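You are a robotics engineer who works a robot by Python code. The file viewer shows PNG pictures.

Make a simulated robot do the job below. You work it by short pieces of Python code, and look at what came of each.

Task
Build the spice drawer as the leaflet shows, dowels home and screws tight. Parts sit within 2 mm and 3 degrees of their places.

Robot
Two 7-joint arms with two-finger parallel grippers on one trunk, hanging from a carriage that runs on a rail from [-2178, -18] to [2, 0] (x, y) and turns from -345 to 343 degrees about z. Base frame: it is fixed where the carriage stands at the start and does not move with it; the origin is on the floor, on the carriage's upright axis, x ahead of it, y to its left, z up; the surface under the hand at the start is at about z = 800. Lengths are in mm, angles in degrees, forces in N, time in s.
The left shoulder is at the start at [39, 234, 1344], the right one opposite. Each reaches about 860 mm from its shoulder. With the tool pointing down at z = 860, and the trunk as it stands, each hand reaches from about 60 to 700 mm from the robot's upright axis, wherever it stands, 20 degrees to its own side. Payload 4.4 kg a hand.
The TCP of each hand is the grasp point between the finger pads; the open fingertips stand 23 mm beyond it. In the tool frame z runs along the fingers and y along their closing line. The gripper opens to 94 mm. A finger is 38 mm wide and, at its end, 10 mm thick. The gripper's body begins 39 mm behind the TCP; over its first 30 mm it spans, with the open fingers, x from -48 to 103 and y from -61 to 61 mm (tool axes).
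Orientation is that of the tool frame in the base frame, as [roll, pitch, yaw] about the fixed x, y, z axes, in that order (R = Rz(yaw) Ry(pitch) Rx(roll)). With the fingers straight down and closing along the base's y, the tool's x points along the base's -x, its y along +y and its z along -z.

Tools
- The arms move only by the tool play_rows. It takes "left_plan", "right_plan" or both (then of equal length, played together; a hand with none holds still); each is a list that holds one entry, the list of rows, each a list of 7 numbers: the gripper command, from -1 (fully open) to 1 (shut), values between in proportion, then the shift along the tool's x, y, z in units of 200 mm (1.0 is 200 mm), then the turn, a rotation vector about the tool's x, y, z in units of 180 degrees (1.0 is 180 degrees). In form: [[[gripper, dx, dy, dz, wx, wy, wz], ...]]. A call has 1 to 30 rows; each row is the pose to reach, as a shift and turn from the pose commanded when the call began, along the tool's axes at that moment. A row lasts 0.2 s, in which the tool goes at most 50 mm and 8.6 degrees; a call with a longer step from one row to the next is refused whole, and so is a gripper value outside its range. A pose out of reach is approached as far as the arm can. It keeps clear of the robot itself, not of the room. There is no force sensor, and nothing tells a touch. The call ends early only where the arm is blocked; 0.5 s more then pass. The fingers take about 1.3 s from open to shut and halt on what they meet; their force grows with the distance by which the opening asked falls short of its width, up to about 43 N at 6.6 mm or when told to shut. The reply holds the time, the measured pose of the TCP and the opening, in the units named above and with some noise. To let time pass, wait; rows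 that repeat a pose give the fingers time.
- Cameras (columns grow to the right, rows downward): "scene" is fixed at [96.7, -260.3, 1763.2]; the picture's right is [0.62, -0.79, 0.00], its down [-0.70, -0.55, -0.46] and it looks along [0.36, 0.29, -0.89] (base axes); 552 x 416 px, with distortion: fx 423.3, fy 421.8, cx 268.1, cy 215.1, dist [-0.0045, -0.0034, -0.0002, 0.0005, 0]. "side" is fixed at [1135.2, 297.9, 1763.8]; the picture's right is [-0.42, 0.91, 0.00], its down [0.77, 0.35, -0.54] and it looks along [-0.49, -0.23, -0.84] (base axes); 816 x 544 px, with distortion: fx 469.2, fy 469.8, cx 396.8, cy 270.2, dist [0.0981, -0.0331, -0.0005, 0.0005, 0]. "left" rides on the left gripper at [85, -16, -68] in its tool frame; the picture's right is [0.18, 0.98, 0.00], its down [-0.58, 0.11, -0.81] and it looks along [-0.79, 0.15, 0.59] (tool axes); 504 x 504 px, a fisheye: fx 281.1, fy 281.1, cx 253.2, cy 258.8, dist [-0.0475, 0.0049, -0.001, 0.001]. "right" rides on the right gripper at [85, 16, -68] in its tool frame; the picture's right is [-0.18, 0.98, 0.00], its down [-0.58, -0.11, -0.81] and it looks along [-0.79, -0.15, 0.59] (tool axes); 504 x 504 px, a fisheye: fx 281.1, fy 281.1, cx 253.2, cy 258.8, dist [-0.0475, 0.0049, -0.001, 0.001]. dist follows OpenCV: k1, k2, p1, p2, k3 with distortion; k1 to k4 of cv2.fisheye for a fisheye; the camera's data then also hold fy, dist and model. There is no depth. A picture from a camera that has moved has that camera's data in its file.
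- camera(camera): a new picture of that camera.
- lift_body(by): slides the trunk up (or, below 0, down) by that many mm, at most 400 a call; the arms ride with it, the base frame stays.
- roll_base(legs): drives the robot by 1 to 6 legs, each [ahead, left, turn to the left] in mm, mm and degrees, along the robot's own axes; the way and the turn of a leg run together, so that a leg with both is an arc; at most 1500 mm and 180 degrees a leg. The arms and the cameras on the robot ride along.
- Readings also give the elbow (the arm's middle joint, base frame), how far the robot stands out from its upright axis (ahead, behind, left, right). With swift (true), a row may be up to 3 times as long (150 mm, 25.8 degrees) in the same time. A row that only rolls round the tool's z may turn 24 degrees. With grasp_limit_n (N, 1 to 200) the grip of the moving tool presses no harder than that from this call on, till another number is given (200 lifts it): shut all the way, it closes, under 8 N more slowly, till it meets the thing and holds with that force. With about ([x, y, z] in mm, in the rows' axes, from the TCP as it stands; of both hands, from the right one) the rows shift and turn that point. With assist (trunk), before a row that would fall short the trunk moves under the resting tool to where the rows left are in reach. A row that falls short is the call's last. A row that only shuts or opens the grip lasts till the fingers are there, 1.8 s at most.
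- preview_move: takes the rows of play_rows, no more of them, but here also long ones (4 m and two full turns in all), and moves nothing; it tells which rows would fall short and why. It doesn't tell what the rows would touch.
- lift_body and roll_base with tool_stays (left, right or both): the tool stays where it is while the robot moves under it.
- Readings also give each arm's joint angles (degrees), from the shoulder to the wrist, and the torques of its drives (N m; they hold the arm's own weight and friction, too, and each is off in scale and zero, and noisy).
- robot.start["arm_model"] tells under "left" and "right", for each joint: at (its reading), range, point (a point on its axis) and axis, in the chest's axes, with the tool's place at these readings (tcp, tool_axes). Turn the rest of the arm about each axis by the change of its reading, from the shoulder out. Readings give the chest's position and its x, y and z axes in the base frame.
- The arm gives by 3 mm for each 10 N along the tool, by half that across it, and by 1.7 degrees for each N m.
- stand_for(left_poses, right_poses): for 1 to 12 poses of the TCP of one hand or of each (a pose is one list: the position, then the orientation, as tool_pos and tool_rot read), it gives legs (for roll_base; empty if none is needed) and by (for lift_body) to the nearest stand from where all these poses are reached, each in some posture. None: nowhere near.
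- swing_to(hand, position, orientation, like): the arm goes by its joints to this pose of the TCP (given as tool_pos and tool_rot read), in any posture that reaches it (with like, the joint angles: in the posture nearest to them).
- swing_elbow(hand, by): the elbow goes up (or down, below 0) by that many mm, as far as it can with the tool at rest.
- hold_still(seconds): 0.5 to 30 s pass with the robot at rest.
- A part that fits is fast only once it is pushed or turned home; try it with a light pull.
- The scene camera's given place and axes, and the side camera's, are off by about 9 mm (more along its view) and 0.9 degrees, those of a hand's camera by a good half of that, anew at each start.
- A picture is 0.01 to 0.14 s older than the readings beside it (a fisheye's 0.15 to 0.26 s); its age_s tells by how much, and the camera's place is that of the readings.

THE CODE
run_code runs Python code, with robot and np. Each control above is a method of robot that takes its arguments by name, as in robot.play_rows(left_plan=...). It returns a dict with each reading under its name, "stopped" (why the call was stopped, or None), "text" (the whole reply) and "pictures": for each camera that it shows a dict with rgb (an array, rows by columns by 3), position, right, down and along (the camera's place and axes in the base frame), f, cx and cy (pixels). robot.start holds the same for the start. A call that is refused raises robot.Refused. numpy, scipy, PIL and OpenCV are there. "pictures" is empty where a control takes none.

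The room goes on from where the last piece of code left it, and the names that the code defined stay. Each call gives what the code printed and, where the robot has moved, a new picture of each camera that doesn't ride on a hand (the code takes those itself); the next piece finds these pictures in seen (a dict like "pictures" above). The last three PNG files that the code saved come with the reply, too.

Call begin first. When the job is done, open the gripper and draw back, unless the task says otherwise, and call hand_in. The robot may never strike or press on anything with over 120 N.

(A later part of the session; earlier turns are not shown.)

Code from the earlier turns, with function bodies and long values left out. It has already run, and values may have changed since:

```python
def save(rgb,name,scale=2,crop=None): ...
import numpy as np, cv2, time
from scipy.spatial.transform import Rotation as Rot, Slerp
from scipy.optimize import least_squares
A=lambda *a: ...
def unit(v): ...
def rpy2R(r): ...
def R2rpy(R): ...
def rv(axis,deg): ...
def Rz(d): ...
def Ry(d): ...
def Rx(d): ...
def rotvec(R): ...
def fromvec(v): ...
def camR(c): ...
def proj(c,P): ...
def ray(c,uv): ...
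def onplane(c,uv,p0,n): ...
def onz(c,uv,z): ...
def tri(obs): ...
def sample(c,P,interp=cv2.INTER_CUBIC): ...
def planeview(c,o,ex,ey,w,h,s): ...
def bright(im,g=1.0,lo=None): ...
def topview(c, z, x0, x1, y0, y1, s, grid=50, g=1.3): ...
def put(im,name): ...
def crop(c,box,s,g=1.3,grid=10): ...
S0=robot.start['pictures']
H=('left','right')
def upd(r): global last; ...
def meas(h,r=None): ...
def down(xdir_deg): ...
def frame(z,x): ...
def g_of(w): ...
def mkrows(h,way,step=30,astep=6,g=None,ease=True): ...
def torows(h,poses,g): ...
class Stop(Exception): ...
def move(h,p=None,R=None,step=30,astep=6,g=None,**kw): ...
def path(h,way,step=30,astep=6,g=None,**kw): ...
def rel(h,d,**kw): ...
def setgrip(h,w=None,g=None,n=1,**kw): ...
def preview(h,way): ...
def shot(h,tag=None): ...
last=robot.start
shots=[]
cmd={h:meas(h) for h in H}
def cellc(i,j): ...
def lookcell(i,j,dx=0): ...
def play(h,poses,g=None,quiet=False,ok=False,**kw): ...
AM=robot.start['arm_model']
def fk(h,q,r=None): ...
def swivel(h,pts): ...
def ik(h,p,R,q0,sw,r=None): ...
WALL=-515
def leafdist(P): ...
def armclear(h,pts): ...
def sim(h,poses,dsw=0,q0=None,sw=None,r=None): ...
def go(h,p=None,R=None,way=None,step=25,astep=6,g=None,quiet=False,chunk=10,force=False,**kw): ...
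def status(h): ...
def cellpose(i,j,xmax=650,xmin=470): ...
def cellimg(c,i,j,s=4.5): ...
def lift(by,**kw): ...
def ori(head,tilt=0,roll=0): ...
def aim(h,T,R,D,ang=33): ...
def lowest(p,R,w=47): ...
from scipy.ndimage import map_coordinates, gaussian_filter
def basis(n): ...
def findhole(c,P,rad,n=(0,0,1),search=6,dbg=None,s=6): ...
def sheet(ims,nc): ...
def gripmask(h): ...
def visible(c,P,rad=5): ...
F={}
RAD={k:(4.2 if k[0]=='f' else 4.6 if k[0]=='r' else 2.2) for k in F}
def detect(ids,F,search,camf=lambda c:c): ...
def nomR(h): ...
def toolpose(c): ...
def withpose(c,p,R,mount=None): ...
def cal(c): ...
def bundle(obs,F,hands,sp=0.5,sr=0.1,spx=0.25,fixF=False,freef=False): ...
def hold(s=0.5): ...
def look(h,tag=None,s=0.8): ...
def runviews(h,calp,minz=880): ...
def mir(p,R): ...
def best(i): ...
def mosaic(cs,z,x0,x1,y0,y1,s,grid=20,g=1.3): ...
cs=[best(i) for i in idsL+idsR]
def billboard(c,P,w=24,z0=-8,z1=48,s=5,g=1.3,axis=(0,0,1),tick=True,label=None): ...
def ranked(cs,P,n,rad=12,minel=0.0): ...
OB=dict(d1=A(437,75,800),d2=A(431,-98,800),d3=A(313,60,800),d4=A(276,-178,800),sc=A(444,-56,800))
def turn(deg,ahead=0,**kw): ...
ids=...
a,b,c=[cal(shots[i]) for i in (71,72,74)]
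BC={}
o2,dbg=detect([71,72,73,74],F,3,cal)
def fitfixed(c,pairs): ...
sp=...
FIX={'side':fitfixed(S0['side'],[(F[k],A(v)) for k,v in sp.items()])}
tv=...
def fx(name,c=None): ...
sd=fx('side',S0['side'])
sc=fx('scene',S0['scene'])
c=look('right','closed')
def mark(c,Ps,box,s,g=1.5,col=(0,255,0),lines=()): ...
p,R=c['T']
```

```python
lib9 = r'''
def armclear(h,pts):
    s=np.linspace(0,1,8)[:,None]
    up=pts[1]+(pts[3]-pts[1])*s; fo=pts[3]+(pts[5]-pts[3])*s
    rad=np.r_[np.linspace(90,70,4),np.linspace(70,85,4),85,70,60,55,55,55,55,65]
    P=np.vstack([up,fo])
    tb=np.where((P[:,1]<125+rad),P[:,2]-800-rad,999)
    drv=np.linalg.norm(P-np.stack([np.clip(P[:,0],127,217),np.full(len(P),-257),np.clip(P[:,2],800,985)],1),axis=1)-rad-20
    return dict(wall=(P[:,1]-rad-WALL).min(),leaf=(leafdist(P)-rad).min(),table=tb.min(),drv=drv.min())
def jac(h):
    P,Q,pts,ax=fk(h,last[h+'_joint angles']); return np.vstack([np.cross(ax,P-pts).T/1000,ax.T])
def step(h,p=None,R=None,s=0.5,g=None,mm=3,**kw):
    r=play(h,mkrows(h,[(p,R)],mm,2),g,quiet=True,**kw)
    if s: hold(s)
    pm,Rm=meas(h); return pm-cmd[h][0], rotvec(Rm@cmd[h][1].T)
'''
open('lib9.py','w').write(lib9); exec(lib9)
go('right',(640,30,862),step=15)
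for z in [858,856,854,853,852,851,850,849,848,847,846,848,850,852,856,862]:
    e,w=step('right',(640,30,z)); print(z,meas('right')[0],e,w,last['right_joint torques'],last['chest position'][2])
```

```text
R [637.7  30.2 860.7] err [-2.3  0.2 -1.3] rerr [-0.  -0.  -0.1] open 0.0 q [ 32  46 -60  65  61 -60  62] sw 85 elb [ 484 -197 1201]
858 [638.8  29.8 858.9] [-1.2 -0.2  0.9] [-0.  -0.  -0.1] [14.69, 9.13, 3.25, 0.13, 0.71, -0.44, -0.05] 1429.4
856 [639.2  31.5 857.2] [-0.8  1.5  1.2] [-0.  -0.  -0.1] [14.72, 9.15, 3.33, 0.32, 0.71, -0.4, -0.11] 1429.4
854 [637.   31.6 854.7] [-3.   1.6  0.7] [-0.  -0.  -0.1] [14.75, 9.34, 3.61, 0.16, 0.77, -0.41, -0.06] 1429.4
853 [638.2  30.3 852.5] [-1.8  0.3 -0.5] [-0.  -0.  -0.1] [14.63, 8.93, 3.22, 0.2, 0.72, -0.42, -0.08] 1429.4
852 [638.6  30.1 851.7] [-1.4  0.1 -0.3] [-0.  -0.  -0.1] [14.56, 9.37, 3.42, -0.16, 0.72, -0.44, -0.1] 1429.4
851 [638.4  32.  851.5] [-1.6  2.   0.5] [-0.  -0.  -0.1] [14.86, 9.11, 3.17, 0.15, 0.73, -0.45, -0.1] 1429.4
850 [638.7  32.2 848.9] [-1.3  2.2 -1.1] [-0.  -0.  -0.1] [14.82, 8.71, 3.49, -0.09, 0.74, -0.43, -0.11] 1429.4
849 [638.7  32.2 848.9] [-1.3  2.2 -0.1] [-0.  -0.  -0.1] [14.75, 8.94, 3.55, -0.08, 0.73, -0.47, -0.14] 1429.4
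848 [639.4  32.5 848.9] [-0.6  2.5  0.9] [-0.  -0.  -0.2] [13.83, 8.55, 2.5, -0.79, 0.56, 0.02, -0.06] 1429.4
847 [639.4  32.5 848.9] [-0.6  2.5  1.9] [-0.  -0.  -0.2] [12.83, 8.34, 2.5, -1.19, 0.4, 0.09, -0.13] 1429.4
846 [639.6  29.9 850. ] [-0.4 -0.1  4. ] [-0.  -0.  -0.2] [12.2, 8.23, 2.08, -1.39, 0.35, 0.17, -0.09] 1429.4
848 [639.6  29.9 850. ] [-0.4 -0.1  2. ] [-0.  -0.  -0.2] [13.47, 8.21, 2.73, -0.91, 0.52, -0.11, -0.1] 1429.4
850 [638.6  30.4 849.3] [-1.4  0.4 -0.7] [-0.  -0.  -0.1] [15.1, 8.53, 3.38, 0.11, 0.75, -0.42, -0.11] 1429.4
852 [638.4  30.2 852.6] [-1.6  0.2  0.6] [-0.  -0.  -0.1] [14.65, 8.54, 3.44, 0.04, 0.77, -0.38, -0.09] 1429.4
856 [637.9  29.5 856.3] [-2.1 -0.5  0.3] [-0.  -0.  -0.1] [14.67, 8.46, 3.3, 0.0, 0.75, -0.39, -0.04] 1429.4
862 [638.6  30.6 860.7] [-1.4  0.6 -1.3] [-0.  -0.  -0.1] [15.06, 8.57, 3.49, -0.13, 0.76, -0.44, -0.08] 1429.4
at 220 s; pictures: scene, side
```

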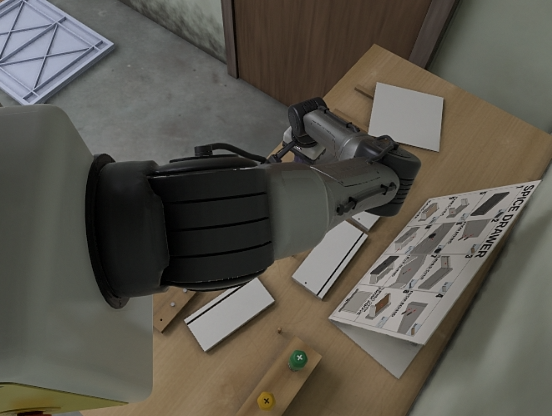

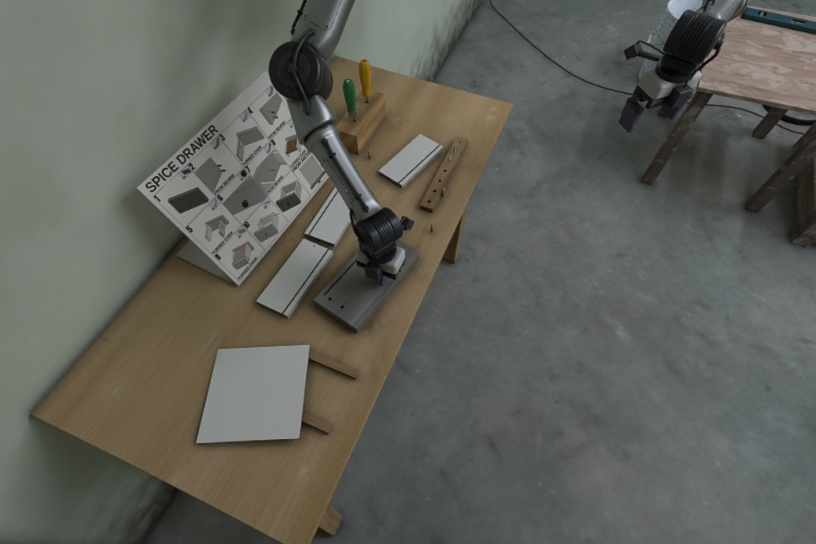

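```python
lib10 = r'''
def gravreg(h,q):
    # columns: for each link, mass at its joint point and three moments
    m=AM[h]; Rc=np.eye(3); tc=np.zeros(3); pts=[]; axs=[]; Rs=[]
    for i in range(7):
        a=Rc@unit(m['axis'][i]); p=Rc@A(m['point'][i])+tc; pts.append(p/1000); axs.append(a)
        Rj=Rot.from_rotvec(a*np.radians(q[i]-m['at'][i])).as_matrix(); Rc=Rj@Rc; tc=Rj@(tc-p)+p; Rs.append(Rc)
    Y=np.zeros((7,28)); up=A(0,0,9.81)
    for i in range(7):
        w=np.cross(up,axs[i])
        for j in range(i,7):
            Y[i,4*j]=w@(pts[j]-pts[i]); Y[i,4*j+1:4*j+4]=w@Rs[j]*0.1
    return Y
GR={}; TSD=A(0.25,0.25,0.2,0.2,0.03,0.03,0.03)
def fitgrav(h,data):
    Y=A([gravreg(h,q) for q,t in data]); T=A([t for q,t in data])
    def res(x): return np.r_[((Y@x[:28]*(1+x[28:35])+x[35:]-T)/TSD).ravel(),x[:28]/5,x[28:35]/0.04,x[35:]/TSD/3]
    f=least_squares(res,np.zeros(42),loss='soft_l1',f_scale=2); GR[h]=f.x
    print(h,len(data),'res',(f.fun[:T.size].reshape(T.shape)*TSD).std(0),'scale',f.x[28:35])
def dtau(h,r=None):
    r=r or last; x=GR[h]
    return (A(r[h+'_joint torques'])-x[35:])/(1+x[28:35])-gravreg(h,r[h+'_joint angles'])@x[:28]
TARE={h:np.zeros(7) for h in H}
def tauavg(h,n=2):
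    d=[dtau(h)]
    for i in range(n-1): hold(0.5); d.append(dtau(h))
    return np.mean(d,0)
def tare(h,n=3): hold(0.5); TARE[h]=tauavg(h,n)
def force(h,at=(0,0,23),n=1,moment=False):
    # force on the tool (base axes), taken to act at 'at' in the tool frame
    d=tauavg(h,n)-TARE[h]; P,Q,pts,ax=fk(h,last[h+'_joint angles']); X=P+Q@A(at)
    J=np.vstack([np.cross(ax,X-pts).T/1000,ax.T]); W=J.T/TSD[:,None]
    reg=np.diag(1/np.r_[[50]*3,[1.0 if moment else 0.03]*3])
    w=np.linalg.lstsq(np.vstack([W,reg]),np.r_[-d/TSD,np.zeros(6)],rcond=None)[0]
    return w if moment else w[:3]
def rodoff(c,P,rad,z0,z1,axis=(0,0,1),search=3,s=10):
    ax=unit(axis); d=A(P)-c['position']; d=unit(d-ax*(d@ax)); ex=np.cross(d,ax); W=rad+search+2
    im=planeview(c,A(P)-ex*W+ax*z1,ex,-ax,2*W,z1-z0,s).astype(float).mean(0)
    g=np.linalg.norm(np.gradient(gaussian_filter(im,(1.5,0)),axis=0),axis=1); x=np.arange(len(g))/s-W
    o=np.arange(-search,search,0.02); L=np.interp(o-rad,x,g); Rr=np.interp(o+rad,x,g); sc=np.sqrt(L)+np.sqrt(Rr); k=sc.argmax()
    def pk(x0):
        m=np.abs(x-x0)<0.7; w=np.maximum(g[m]-0.7*g[m].max(),0); return (w*x[m]).sum()/w.sum()
    a,b=pk(o[k]-rad),pk(o[k]+rad)
    return (a+b)/2,b-a,ex,min(L[k],Rr[k])*s
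def rodfit(cs,P,rad,z0,z1,axis=(0,0,1),pr=True):
    P=A(P).copy(); e1,e2=basis(A(axis))
    for it,se in enumerate((4,1.5)):
        o=[rodoff(c,P,rad,z0,z1,axis,se) for c in cs]; M=A([[k[2]@e1,k[2]@e2] for k in o]); b=A([k[0] for k in o])
        f=least_squares(lambda v:np.r_[M@v-b,v*0.02],[0,0],loss='soft_l1',f_scale=0.3); P+=e1*f.x[0]+e2*f.x[1]
    if pr: print('rod',P,'res',f.fun[:-2].round(1),'w',np.median([k[1] for k in o]).round(2))
    return P
'''
open('lib10.py','w').write(lib10); exec(lib10)
for h in H: fitgrav(h,[(c['q'],c['rd'][h+'_joint torques']) for c in shots if c['cam']==h and 'rd' in c])
for k in ('d1','d2','d3'): OB[k]=rodfit(ranked(cs,OB[k],12,6),OB[k],3.9,16 if k=='d3' else 10,25)
OB['sc']=rodfit(ranked(cs,OB['sc'],12,6),OB['sc'],1.6,5,18)
OB['knob']=rodfit(ranked(cs,A(449,5,800),12,16),A(449,5,800),15.5,2,5)
print(force('right'),force('left'))
```

```text
left 17 res [0.13 0.29 0.14 0.09 0.02 0.01 0.02] scale [-0.01 -0.01  0.01  0.01  0.   -0.    0.  ]
right 23 res [0.16 0.36 0.13 0.16 0.03 0.02 0.02] scale [ 0.04  0.   -0.03 -0.01  0.   -0.   -0.  ]
rod [437.55  76.45 800.  ] res [-0.  -0.   0.5  0.2  0.3 -0.1  0.1  0.1  0.  -0.  -0.1  0.2] w 7.53
rod [431.31 -98.11 800.  ] res [-0.4 -0.2  0.4  0.7  0.4  0.3 -0.7 -0.1 -0.2 -1.4  0.3  0.4] w 7.18
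rod [313.93  58.19 800.  ] res [-0.1  0.1 -0.1  0.8  0.  -0.3 -0.  -0.2 -0.4  0.3  0.1 -0.1] w 7.49
rod [443.52 -58.04 800.  ] res [ 0.8  0.3 -0.   0.6  0.2 -0.5  0.1  0.4 -0.2  0.9 -0.6 -0.8] w 2.53
rod [449.09   4.09 800.  ] res [ 0.  -0.   0.   0.3  0.  -0.  -0.   0.   0.  -0.1 -0.1  0. ] w 31.29
[ 0.25 -0.22  0.15] [ 0.05 -0.32  0.35]
at 220 s; pictures: none, as the robot has not moved
```

```python
cmd['right']=(cmd['right'][0]+A(-1.4,0.7,0.1),fromvec([0,0,-0.1])@cmd['right'][1])
go('right',(600,40,990),down(180))
lift(-55)
setgrip('right',26,quiet=True)
P=OB['d1']
go('right',(P[0],P[1],900),down(180))
go('right',(P[0],P[1],864),step=12); c=look('right')
def intool(c,P): p,R=c['T']; return R.T@(A(P)-p)
print(c['T'][0],rodoff(c,P,3.9,8,25)[:2])
def cyl(P,r,z0,z1,axis=(0,0,1)):
    e1,e2=basis(A(axis)); a=np.linspace(0,2*np.pi,13); return [(A(P)+unit(axis)*z+r*(e1*np.cos(a[i])+e2*np.sin(a[i])),A(P)+unit(axis)*z+r*(e1*np.cos(a[i+1])+e2*np.sin(a[i+1]))) for z in(z0,z1) for i in range(12)]
put(mark(c,[],(170,110,330,260),5,1.5,lines=cyl(P,3.2,0,30)),'a.png')
```

```text
R [599.5  40.5 989.9] err [-0.5  0.5 -0.1] rerr [-0.  -0.1 -0.1] open 0.0 q [ 34  58 -58  94  61 -74  77] sw 85 elb [ 504 -259 1257]
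L [ 161.1  448.1 1024.8] err [-1.2  0.4 -0.5] rerr [ 0.1 -0.1 -0. ] open 94.0 q [ 39  42 -57 114  55 -99  58] sw 63 elb [-159  498 1154]
R [601.1  38.9 935.4] err [ 1.1 -1.1  0.4] rerr [-0.   0.  -0.1] open 0.0 q [ 35  59 -60  94  62 -73  78] sw 86 elb [ 506 -255 1207]
R [436.5  75.4 899.7] err [-1.  -1.1 -0.3] rerr [0.1 0.  0.2] open 26.0 q [ 27  51 -65 111  46 -78 101] sw 77 elb [ 476 -236 1150]
R [436.5  75.  863.3] err [-1.  -1.5 -0.7] rerr [0.1 0.  0.2] open 26.0 q [ 26  48 -67 105  44 -74 100] sw 78 elb [ 466 -230 1136]
[437.16  74.42 862.68] (np.float64(0.5248777675364926), np.float64(8.228671396536388))
at 227 s; pictures: scene, side, a.png
```

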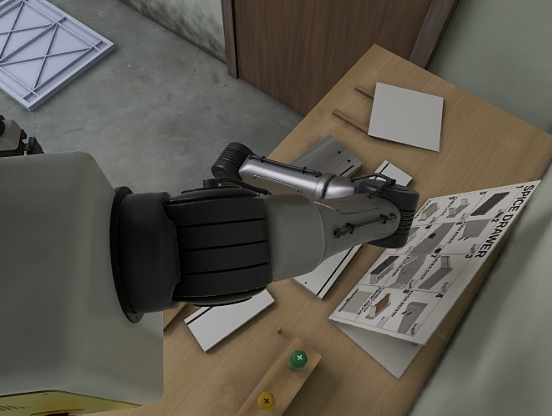

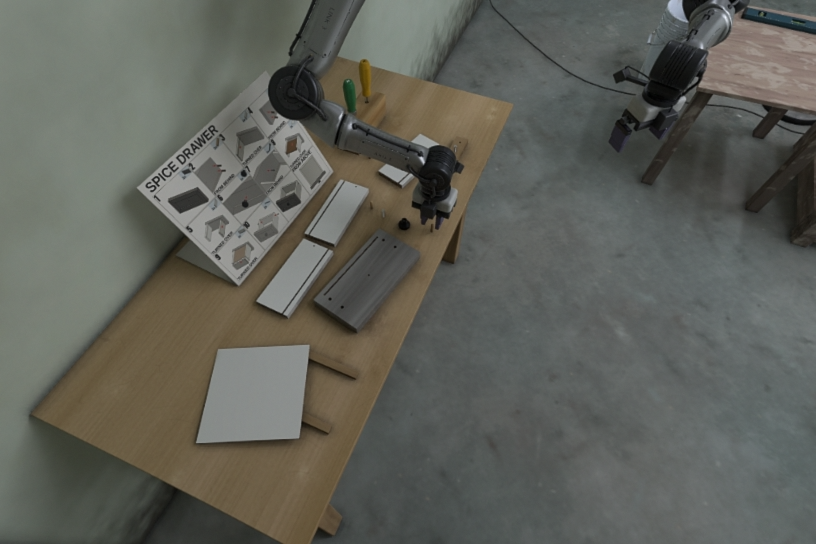

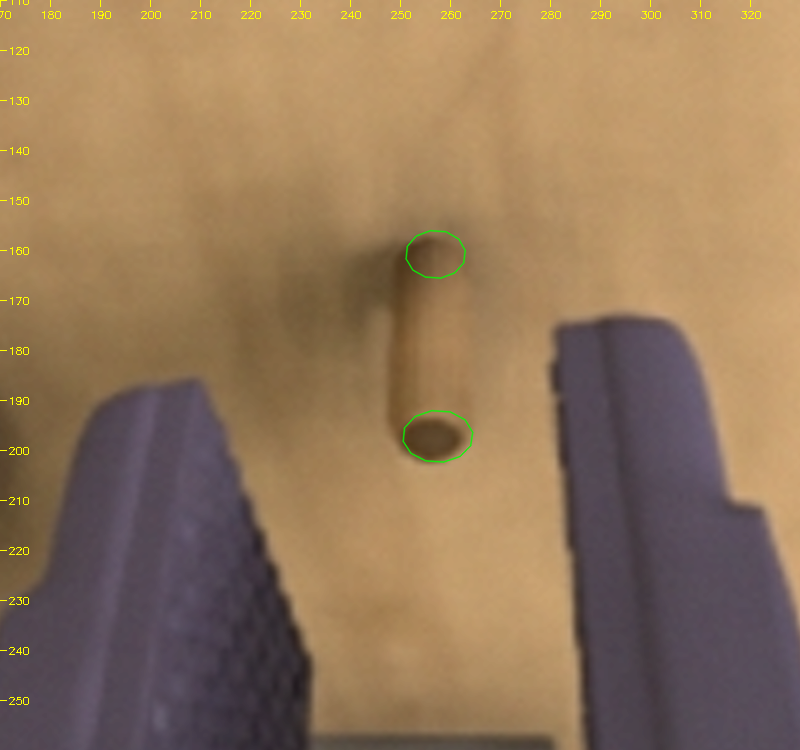

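```python
o=findhole(c,P+A(0,0,30),2.7,search=2); print(o); d=o['P']-c['T'][0]; print(d)
p=cmd['right'][0]+A(d[0],d[1],0); p[2]=841.5
tare('right')
go('right',p,step=6); c=look('right'); print(force('right'))
o=findhole(c,c['T'][0]+A(0,0,-11.5),2.7,search=2); print(o['r'],o['score'],intool(c,o['P']))
a=mark(c,[o['P']],(200,130,310,260),5,1.8)
setgrip('right',g=1,grasp_limit_n=30); c2=look('right'); print(force('right'),last['right_opening'])
put(np.hstack([a,mark(c2,[],(200,130,310,260),5,1.8)]),'a.png')
```

```text
{'P': array([437.87,  75.71, 830.  ]), 'uv': array([255.98, 197.97]), 'r': np.float64(2.761524950519895), 'rms': np.float64(0.24425999842198998), 'score': np.float32(0.5620616)}
[  0.71   1.29 -32.68]
R [437.8  76.2 842.6] err [-0.5 -1.5  1.1] rerr [0.1 0.  0.2] open 26.0 q [ 25  47 -67 101  43 -72  98] sw 78 elb [ 463 -226 1127]
[-0.03  0.    0.71]
2.7875364078597555 0.68801665 [ 0.04  0.12 11.5 ]
R [437.7  76.  842.4] err [-0.6 -1.7  0.9] rerr [0.1 0.  0.2] open 6.2 q [ 25  47 -67 101  43 -72  98] sw 78 elb [ 464 -225 1127]
[ 0.05  0.02 -0.29] 6.2
at 234 s; pictures: scene, side, a.png
```

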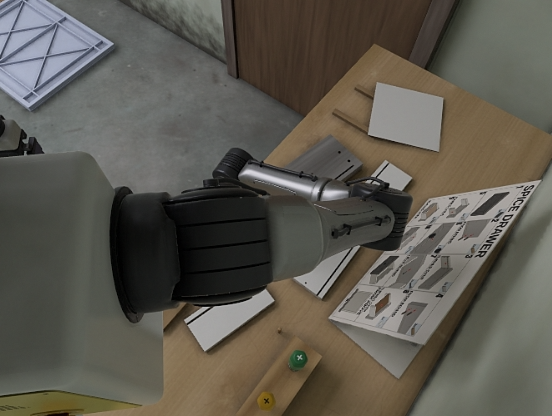

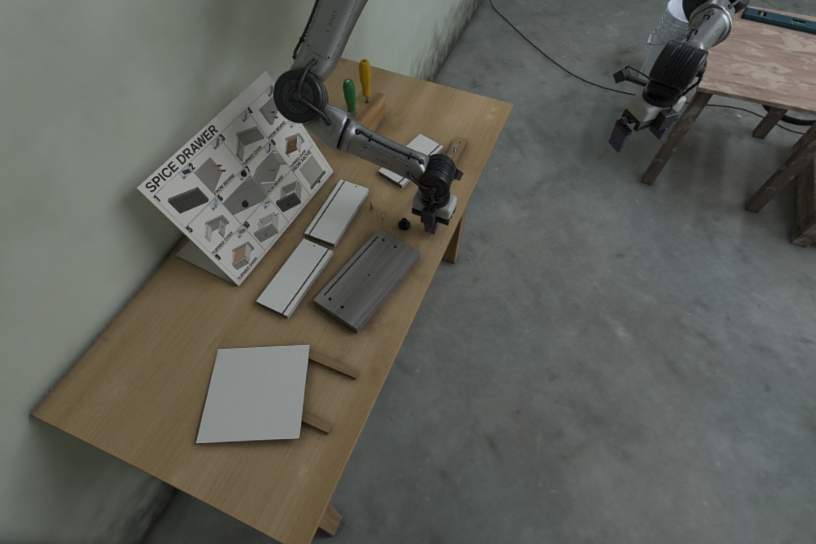

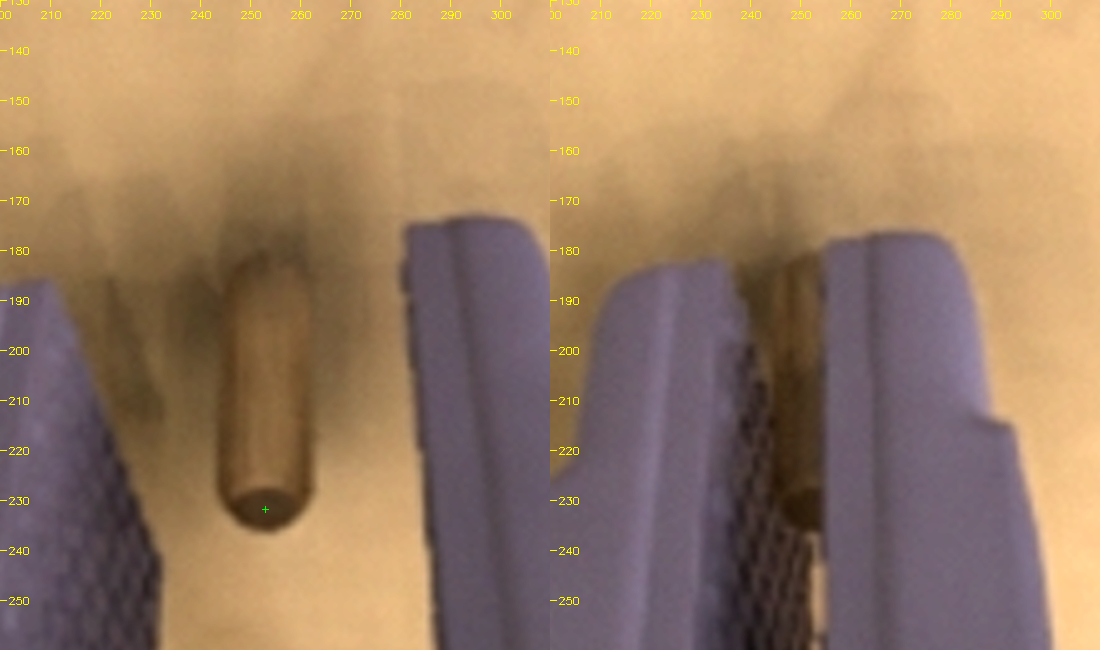

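```python
setgrip('right',g=1,grasp_limit_n=200,quiet=True)
rel('right',(0,0,70),step=10,quiet=True)
def holes(c,ks,search=2.5):
    out={}
    for k in ks:
        o=findhole(c,F[k],RAD[k],search=search); out[k]=o
    return out
RAD.update(f1=4,f2=4,f3=4,f4=4,fc=2.05)
tipz=41.5
go('right',F['f3']+A(0,0,tipz+40),down(180))
go('right',F['f3']+A(0,0,tipz+24),step=8)
for it in range(2):
    c=look('right'); o=holes(c,['f3','f4']); p,R=c['T']; tip=p+R@A(0.04,0.1,tipz)
    d=o['f3']['P']-tip; print({k:((v['P']-F[k]).round(2),round(v['r'],2),round(v['rms'],2)) for k,v in o.items()},'d',d,rotvec(R@down(180).T))
    if it==0: step('right',cmd['right'][0]+A(d[0],d[1],0))
put(mark(c,[o['f3']['P'],o['f4']['P']],(200,120,350,250),5,1.8),'a.png')
```

```text
R [730.2 -59.  906.5] err [ 0.3 -0.3 -2.1] rerr [0.2 0.1 0.2] open 6.2 q [ 36  59 -57  66  73 -66  47] sw 91 elb [ 509 -257 1212]
R [729.7 -59.3 891.6] err [-0.2 -0.6 -1. ] rerr [0.1 0.  0.2] open 6.2 q [ 36  58 -57  63  72 -64  46] sw 91 elb [ 510 -248 1204]
{'f3': (array([ 0.13, -0.67,  0.  ]), np.float64(3.88), np.float64(0.08)), 'f4': (array([ 0.07, -0.87,  0.  ]), np.float64(3.76), np.float64(0.31))} d [  0.29  -0.22 -22.77] [ 0.02 -0.01  0.24]
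{'f3': (array([ 0.02, -0.69,  0.  ]), np.float64(3.92), np.float64(0.07)), 'f4': (array([-0.04, -0.87,  0.  ]), np.float64(3.73), np.float64(0.27))} d [ -0.11   0.32 -22.67] [ 0.02 -0.    0.24]
at 243 s; pictures: scene, side, a.png
```

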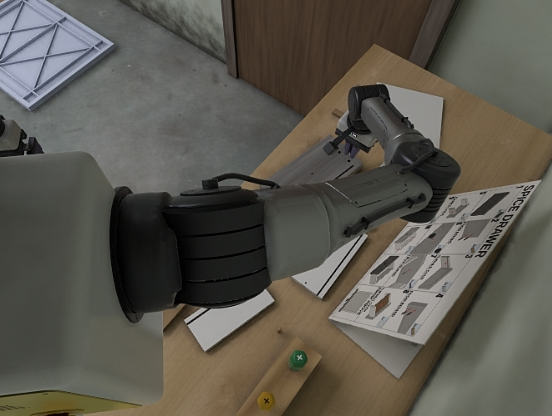

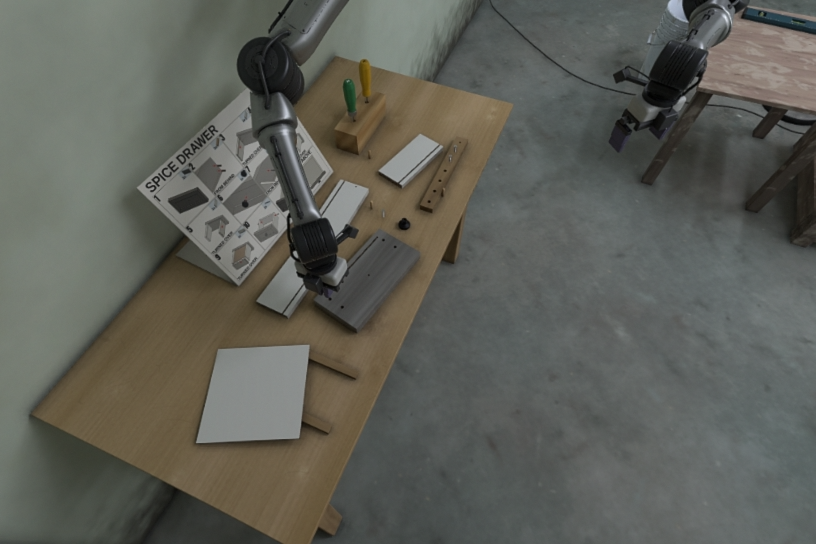

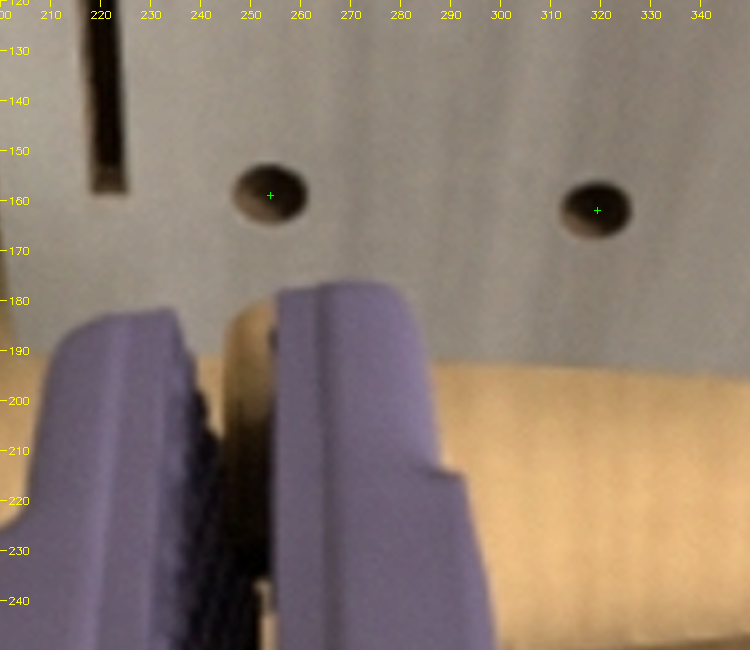

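```python
lib11 = r'''
def fused(c,w=0.6):
    p,R=toolpose(c); pc,Rc=c['cmd']; return withpose(c,p+(pc-p)*w,R)
def pnp(c,pairs,sp=0.8,sr=0.07,spx=0.12):
    p,R=c['T']
    def mk(x): return withpose(c,p+x[:3],fromvec(x[3:])@R)
    P=A([a for a,b in pairs]); U=A([b for a,b in pairs])
    f=least_squares(lambda x:np.r_[((proj(mk(x),P)-U)/spx).ravel(),x[:3]/sp,x[3:]/sr],np.zeros(6),loss='soft_l1',f_scale=2)
    return mk(f.x)
def push(h,d,dist,inc,fmax,at=(0,0,23),pr=True,s=0.5,flat=None,stopdrop=None):
    d=unit(d); p0=cmd[h][0].copy(); t=0; log=[]
    while t<dist-1e-6:
        t=min(dist,t+inc); e,w=step(h,p0+d*t,s=s); f=force(h,at); fa=-f@d; log.append((t,fa,f,e))
        if pr: print('%5.1f'%t,'cmd',cmd[h][0].round(1),'err',e.round(1),'rot',w.round(1),'F',f.round(1))
        if fa>fmax or (flat and np.linalg.norm(f+fa*d)>flat): break
    return log
'''
open('lib11.py','w').write(lib11); exec(lib11)
c2=pnp(fused(c),[(F[k],o[k]['uv']) for k in o]); p,R=c2['T']; tip=p+R@A(0.04,0.1,tipz); d=F['f3']-tip; print(d,p-cmd['right'][0])
go('right',cmd['right'][0]+d+A(0,0,2),step=5); tare('right')
log=push('right',(0,0,-1),12,1,12,(0,0,tipz))
```

```text
[  0.28   0.24 -23.3 ] [-0.53 -0.14 -0.7 ]
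R [729.6 -58.7 870.2] err [-0.9 -0.1 -1.1] rerr [0.1 0.  0.2] open 6.2 q [ 35  55 -57  59  72 -63  44] sw 90 elb [ 505 -236 1189]
  1.0 cmd [730.5 -58.6 870.3] err [ 1.1  0.2 -0.5] rot [0.1 0.  0.2] F [-0.  -0.1 -0.6]
  2.0 cmd [730.5 -58.6 869.3] err [ 0.7 -0.1 -0.8] rot [0.1 0.  0.2] F [ 0.1 -0.2  1. ]
  3.0 cmd [730.5 -58.6 868.3] err [ 1.3 -0.4 -0.5] rot [0.1 0.  0.2] F [-0.1 -0.1  0.5]
  4.0 cmd [730.5 -58.6 867.3] err [ 1.3 -0.5  0.5] rot [0.1 0.  0.2] F [-0.3 -0.1  0.6]
  5.0 cmd [730.5 -58.6 866.3] err [-0.3 -0.4  2. ] rot [0.1 0.  0.2] F [-0.1 -0.1  0.5]
  6.0 cmd [730.5 -58.6 865.3] err [0.7 0.4 1.2] rot [0.1 0.  0.2] F [ 0.  -0.5  0.3]
  7.0 cmd [730.5 -58.6 864.3] err [0.8 0.4 1.9] rot [0.1 0.1 0.2] F [-0.7 -0.1  2.3]
  8.0 cmd [730.5 -58.6 863.3] err [ 1.2 -0.4  1.1] rot [0.1 0.1 0.2] F [-0.4 -0.5  2.9]
  9.0 cmd [730.5 -58.6 862.3] err [ 1.2 -0.4  1.9] rot [0.1 0.1 0.2] F [-1.  -1.1  5.4]
 10.0 cmd [730.5 -58.6 861.3] err [ 2.1 -0.5  2.7] rot [-0.   0.2  0.3] F [-1.7 -1.2  6.6]
 11.0 cmd [730.5 -58.6 860.3] err [ 2.4 -0.5  3.9] rot [-0.   0.1  0.3] F [-0.4 -0.7  7.4]
 12.0 cmd [730.5 -58.6 859.3] err [ 1.9 -1.1  3.4] rot [-0.   0.1  0.2] F [-0.4 -0.7  7.8]
at 257 s; pictures: scene, side
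```

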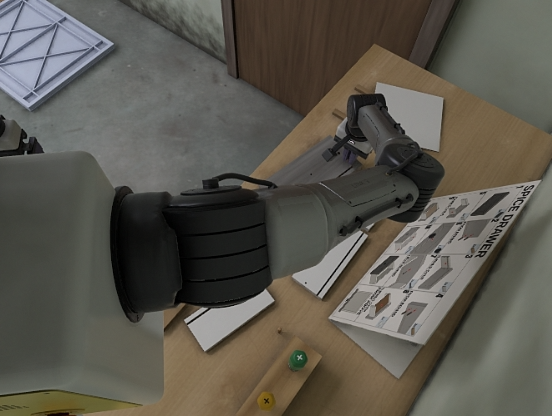

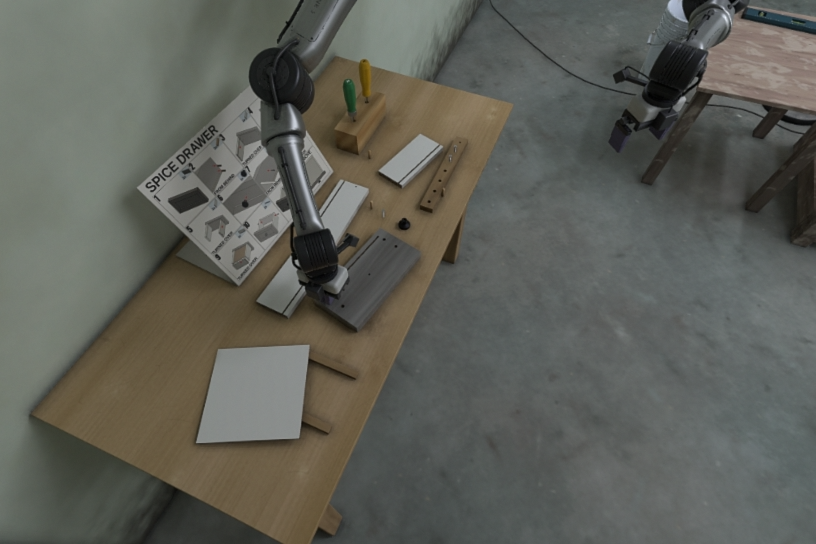

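```python
log=push('right',(0,0,-1),13,1,22,(0,0,tipz))
c=look('right'); o=holes(c,['f4']); print(o['f4']['P']-F['f4'],c['T'][0])
put(mark(c,[F['f3'],F['f4']],(190,140,370,270),5,1.8),'a.png')
```

```text
1.0 cmd [730.5 -58.6 858.3] err [ 2.  -1.1  3.9] rot [-0.   0.1  0.2] F [-1.7 -1.  10.8]
  2.0 cmd [730.5 -58.6 857.3] err [1.8 0.  4.6] rot [0.1 0.1 0.2] F [-3.2 -0.6 13.7]
  3.0 cmd [730.5 -58.6 856.3] err [2.6 0.  6. ] rot [0.1 0.1 0.2] F [-2.4 -0.8 14.6]
  4.0 cmd [730.5 -58.6 855.3] err [ 2.9 -0.9  4.7] rot [-0.   0.1  0.2] F [-0.1 -1.5  9.8]
  5.0 cmd [730.5 -58.6 854.3] err [1.8 0.4 3.7] rot [-0.   0.1  0.2] F [-1.9 -1.2 14.3]
  6.0 cmd [730.5 -58.6 853.3] err [ 2.4 -1.4  6.5] rot [-0.1  0.2  0. ] F [-2.8 -2.1 17.2]
  7.0 cmd [730.5 -58.6 852.3] err [ 2.5 -1.4  7.3] rot [0.  0.3 0. ] F [-3.1 -1.8 18.8]
  8.0 cmd [730.5 -58.6 851.3] err [3.1 0.  7. ] rot [0.  0.3 0. ] F [-2.9 -1.7 18.3]
  9.0 cmd [730.5 -58.6 850.3] err [ 2.2 -0.8  6.9] rot [-0.1  0.3  0. ] F [-4.  -2.2 17.8]
 10.0 cmd [730.5 -58.6 849.3] err [ 2.2 -0.8  7.7] rot [0.  0.3 0. ] F [-3.  -1.4 18.8]
 11.0 cmd [730.5 -58.6 848.3] err [ 3.1 -1.6  9.4] rot [0.  0.2 0. ] F [-2.3 -1.  18.3]
 12.0 cmd [730.5 -58.6 847.3] err [ 3.7 -0.6  8.2] rot [-0.1  0.2  0. ] F [-2.2 -1.9 18.7]
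 13.0 cmd [730.5 -58.6 846.3] err [4.2 0.1 9. ] rot [-0.1  0.2  0. ] F [-2.2 -1.8 18.3]
[-5.87  0.36  0.  ] [735.1  -58.62 855.18]
at 270 s; pictures: scene, side, a.png
```

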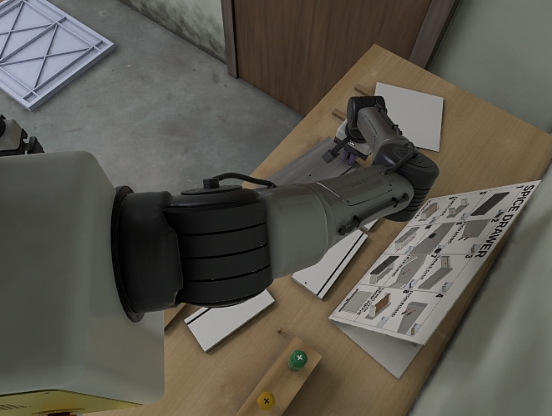

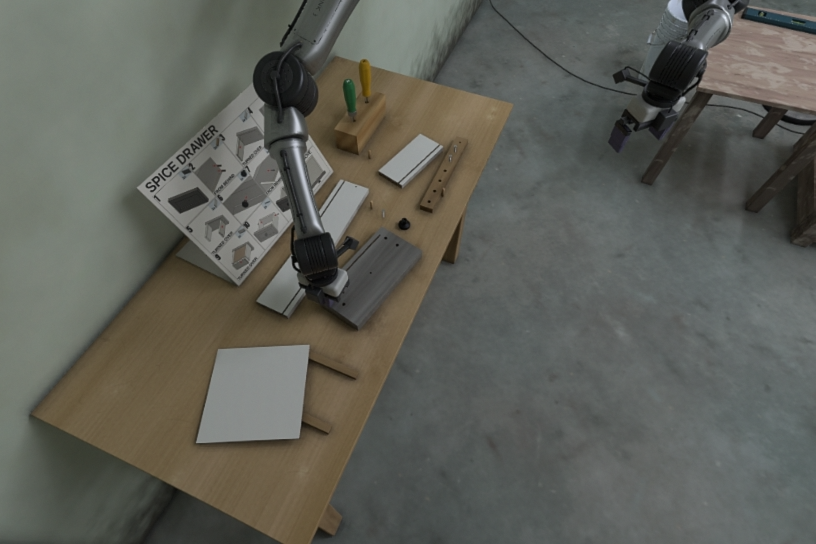

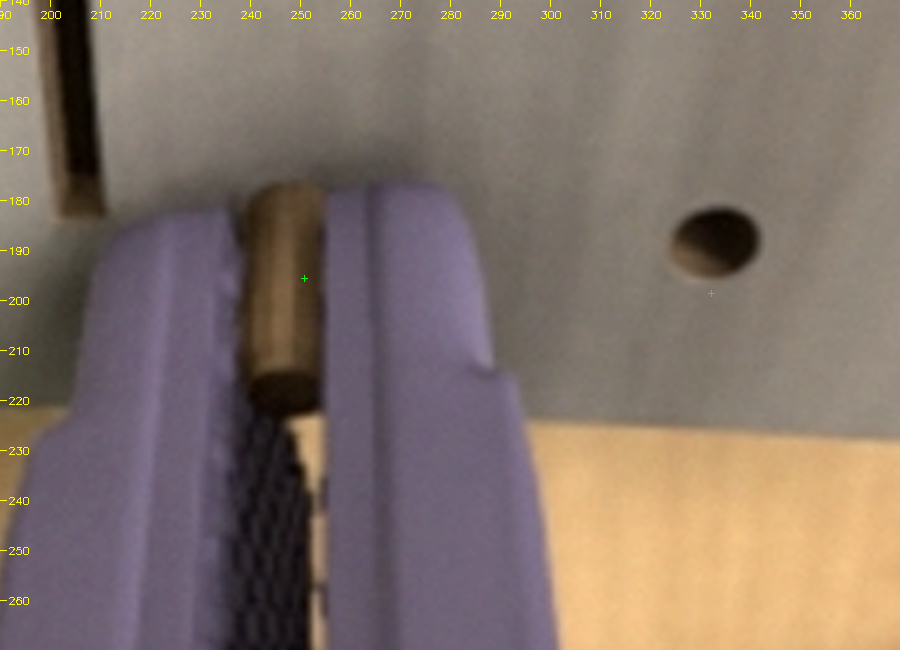

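```python
for z in (850,853,855):
    e,w=step('right',(731.5,-58.6,z)); print(z,e.round(1),force('right'))
setgrip('right',30); print(force('right'))
go('right',(725,-58.6,880),step=8); c=look('right'); c1=c
go('right',(725,-45,880),down(230)); c=look('right'); c2=c
put(np.hstack([crop(c1,(170,110,370,270),4,1.7),crop(c2,(170,110,370,270),4,1.7)]),'a.png')
```

```text
850 [3.2 0.1 5.2] [-1.62 -1.71 12.17]
853 [2.8 0.2 2.3] [ 0.95 -1.06  4.96]
855 [ 0.1 -0.3 -0.2] [ 0.36 -0.67 -1.37]
R [732.7 -58.  855.7] err [1.2 0.6 0.7] rerr [-0.1  0.1  0.1] open 30.0 q [ 35  52 -57  54  72 -62  42] sw 89 elb [ 503 -222 1183]
[-0.05 -0.22  0.44]
R [724.9 -58.2 880. ] err [-0.1  0.4  0. ] rerr [-0.1  0.1  0.1] open 30.0 q [ 34  56 -56  62  72 -64  46] sw 90 elb [ 504 -246 1196]
R [725.  -44.3 880.1] err [0.  0.7 0.1] rerr [-0.2  0.2  0.2] open 30.0 q [ 38  56 -61  61  73 -63  -3] sw 92 elb [ 512 -235 1199]
at 278 s; pictures: scene, side, a.png
```

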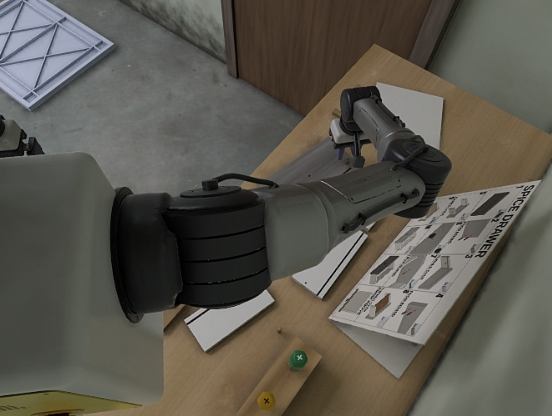

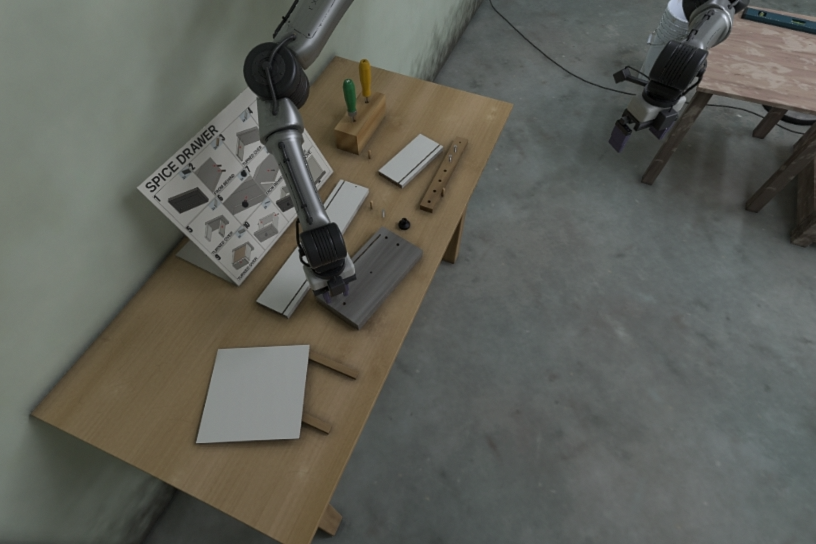

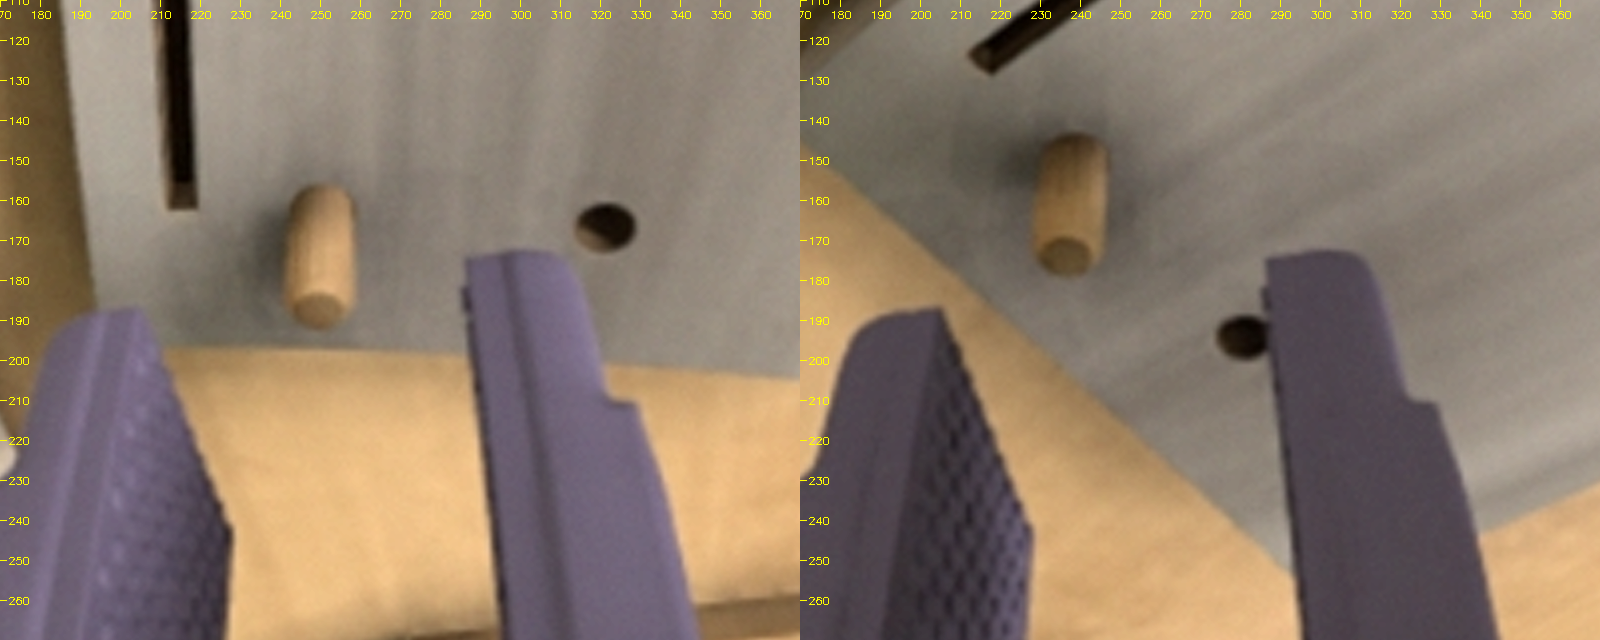

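```python
lib12 = r'''
def boxpts(lo,hi): return A([[x,y,z] for x in(lo[0],hi[0]) for y in(lo[1],hi[1]) for z in(lo[2],hi[2])])
def boxedges(lo,hi):
    # (P,Q,n1,n2)
    E=[]; I=np.eye(3); b=[A(lo),A(hi)]
    for a in range(3):
        i,j=[k for k in range(3) if k!=a]
        for si in(0,1):
            for sj in(0,1):
                P=np.zeros(3); P[i]=b[si][i]; P[j]=b[sj][j]; Q=P.copy(); P[a]=lo[a]; Q[a]=hi[a]
                E.append((P,Q,I[i]*(2*si-1),I[j]*(2*sj-1)))
    return E
def hullmask(m,c,Pw,val=0):
    s=np.linspace(0,1,7)[:,None,None,None]; Q=(Pw[:,None]*s+Pw[None]*(1-s)).reshape(-1,3)
    Q=Q[((Q-c['position'])@c['along'])>1]
    if len(Q)>3: cv2.fillConvexPoly(m,cv2.convexHull(np.clip(proj(c,Q),-2000,2000).round().astype(np.int32)),val)
def maskof(c):
    if c['cam'] not in H: return np.ones(c['rgb'].shape[:2],np.uint8)
    m=np.zeros((504,504),np.uint8); cv2.circle(m,(252,252),272,1,-1); m[:2]=0; m[:,:2]=0; m[:,-2:]=0
    po=np.array([[60,504],[60,326],[162,326],[372,310],[450,303],[450,504]])
    if c['cam']=='left': po[:,0]=502-po[:,0]; po[:,1]-=20
    cv2.fillPoly(m,[po],0); p,R=c['T']; w=c.get('open',94)/2
    for s in(-1,1):
        for lo,hi in (((-20,w-1,0),(20,w+11,24)),((-20,w-1,-39),(21,w+15,6)),((-22,w-1,-39),(26,w+17,-18))):
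            hullmask(m,c,p+(boxpts(lo,hi)*A(1,s,1))@R.T)
    return m
def raybox(o,P,lo,hi):
    d=P-o; d=np.where(np.abs(d)<1e-9,1e-9,d); t0=(A(lo)-o)/d; t1=(A(hi)-o)/d
    a=np.minimum(t0,t1).max(1); b=np.maximum(t0,t1).min(1); L=np.linalg.norm(d,axis=1)
    return (b>a)&(b>0)&((1-a)*L>0.5)
def edgeobs(c,T,edges,srch=3,occ=(),ds=4,minel=0.12,ming=2.0):
    t,R=T; m=maskof(c); o=R.T@(c['position']-t); Ps=[]; Ds=[]; Ks=[]
    for k,(P,Q,n1,n2) in enumerate(edges):
        L=np.linalg.norm(Q-P); n=max(2,int(L/ds)); s=np.linspace(min(0.3,2/L),1-min(0.3,2/L),n)[:,None]; X=P+(Q-P)*s
        v=o-X; v/=np.linalg.norm(v,axis=1)[:,None]; a,b=v@n1,v@n2
        ok=(np.maximum(a,b)>minel)&~((np.minimum(a,b)>-0.01)&(np.minimum(a,b)<minel))
        Ps.append(X[ok]); Ds.append(np.tile((Q-P)/L,(ok.sum(),1))); Ks.append(np.full(ok.sum(),k))
    X=np.vstack(Ps); D=np.vstack(Ds); K=np.concatenate(Ks); W=t+X@R.T
    ok=((W-c['position'])@c['along'])>20
    for (to,Ro),lo,hi in occ: ok&=~raybox(Ro.T@(c['position']-to),(W-to)@Ro,A(lo)+0.3,A(hi)-0.3)
    X,D,K,W=X[ok],D[ok],K[ok],W[ok]
    if not len(X): return X,np.zeros((0,2)),np.zeros((0,2)),K
    uv=proj(c,W); tg=proj(c,W+D@R.T*0.5)-uv; tg/=np.linalg.norm(tg,axis=1)[:,None]; nn=np.stack([-tg[:,1],tg[:,0]],1)
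    ts=np.arange(-srch-1,srch+1.01,0.25); pts=uv[:,None,None]+nn[:,None,None]*ts[None,:,None,None]+tg[:,None,None]*A(-1.5,0,1.5)[None,None,:,None]
    px=pts[...,0].reshape(len(X),-1).astype(np.float32); py=pts[...,1].reshape(len(X),-1).astype(np.float32)
    ok=cv2.remap(m,px,py,cv2.INTER_NEAREST).min(1)>0
    pr=cv2.remap(c['rgb'].astype(np.float32),px,py,cv2.INTER_CUBIC).reshape(len(X),len(ts),3,3).mean(2)
    g=np.linalg.norm(pr[:,4:]-pr[:,:-4],axis=2)/1.732; tm=ts[2:-2]; k=g.argmax(1); gm=g.max(1)
    w=np.maximum(g-0.6*gm[:,None],0)*(np.abs(tm[None]-tm[k][:,None])<1.6)+1e-9; off=(w*tm).sum(1)/w.sum(1)
    ok&=(gm>ming)&(np.abs(off)<srch)
    return X[ok],(uv+nn*off[:,None])[ok],nn[ok],K[ok]
def fitpose(cs,T,edges,sd,srch=(6,3,1.5),occ=(),pts=(),pr=True,ctr=(0,0,0),**kw):
    # sd: priors for shift (base axes) and turn (base axes); pts: (cam,local point,uv)
    t0,R0=T; sd=np.maximum(A(sd),1e-4); x=np.zeros(6); C=R0@A(ctr)
    def mk(x): Q=fromvec(x[3:]); return t0+x[:3]+C-Q@C,Q@R0
    for s in srch:
        ob=[edgeobs(c,mk(x),edges,s,occ,**kw) for c in cs]
        def res(y):
            t,R=mk(y*sd); out=[((proj(c,t+X@R.T)-U)*N).sum(1)/0.4 for c,(X,U,N,K) in zip(cs,ob) if len(X)]
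            out+=[(proj(c,t+R@X)-uv)/0.08 for c,X,uv in pts]
            return np.concatenate(out+[y])
        f=least_squares(res,x/sd,loss='cauchy',f_scale=max(1,s/2)); x=f.x*sd
    if pr: print('fit d',x.round(2),'n',len(f.fun)-6,'med px',(np.median(np.abs(f.fun[:-6]))*0.4).round(2))
    return mk(x)
def edgeres(cs,T,edges,srch=2,occ=()):
    out={}
    t,R=T
    for c in cs:
        X,U,N,K=edgeobs(c,T,edges,srch,occ)
        for k in set(K):
            m=K==k; e=edges[k]; r=((U[m]-proj(c,t+X[m]@R.T))*N[m]).sum(1)
            J=np.stack([((proj(c,t+(X[m]+n*0.1)@R.T)-proj(c,t+X[m]@R.T))*N[m]).sum(1)*10 for n in e[2:]],1)
            out.setdefault(k,[]).append((J,r))
    for k in sorted(out):
        J=np.vstack([a for a,b in out[k]]); r=np.concatenate([b for a,b in out[k]])
        if len(r)<8: continue
        f=least_squares(lambda v:np.r_[J@v-r,v*0.3],[0,0],loss='cauchy',f_scale=0.4); print(k,edges[k][0],edges[k][2],edges[k][3],len(r),f.x.round(2))
def wl(T,edges): return [(T[0]+T[1]@e[0],T[0]+T[1]@e[1]) for e in edges]
def tw(T,X): return T[0]+A(X)@T[1].T
def head(T,ax=0): return float(np.degrees(np.arctan2(T[1][1,ax],T[1][0,ax])))
'''
open('lib12.py','w').write(lib12); exec(lib12)
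u=unit((F['f3']+F['f4']-F['f1']-F['f2'])*A(1,1,0)); TF=(A(*F['fc'][:2],827.2),np.stack([u,np.cross([0,0,1],u),A(0,0,1)],1))
print(head(TF),{k:(TF[1].T@(F[k]-TF[0])).round(2) for k in F if k[0]=='f'})
FE=boxedges((-125.5,-62.5,-27),(125.5,62.5,0))
edgeres(cs,TF,FE,2.5)
print('dowel top',tri([(fused(c1),(249.6,188)),(fused(c2),(237,174.2))]))
```

```text
-11.399375297056311 {'f1': array([-102.44,  -33.02,    0.07]), 'f2': array([-102.46,    2.96,    0.04]), 'fc': array([0., 0., 0.]), 'f3': array([102.73, -33.06,  -0.07]), 'f4': array([102.44,   3.  ,   0.16])}
0 [-125.5  -62.5  -27. ] [-0. -1. -0.] [-0. -0. -1.] 144 [ 0.49 -1.17]
1 [-125.5  -62.5    0. ] [-0. -1. -0.] [0. 0. 1.] 1023 [0.46 0.12]
2 [-125.5   62.5  -27. ] [0. 1. 0.] [-0. -0. -1.] 38 [-1.19 -0.46]
3 [-125.5   62.5    0. ] [0. 1. 0.] [0. 0. 1.] 875 [-0.05  0.09]
4 [-125.5  -62.5  -27. ] [-1. -0. -0.] [-0. -0. -1.] 504 [ 0.2  -0.45]
5 [-125.5  -62.5    0. ] [-1. -0. -0.] [0. 0. 1.] 854 [ 0.41 -0.5 ]
7 [125.5 -62.5   0. ] [1. 0. 0.] [0. 0. 1.] 333 [ 0.99 -0.22]
8 [-125.5  -62.5  -27. ] [-1. -0. -0.] [-0. -1. -0.] 89 [0.05 0.39]
9 [-125.5   62.5  -27. ] [-1. -0. -0.] [0. 1. 0.] 87 [ 0.26 -0.27]
dowel top (array([718.93, -59.04, 847.97]), [0.1, 0.1])
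at 278 s; pictures: none, as the robot has not moved
```

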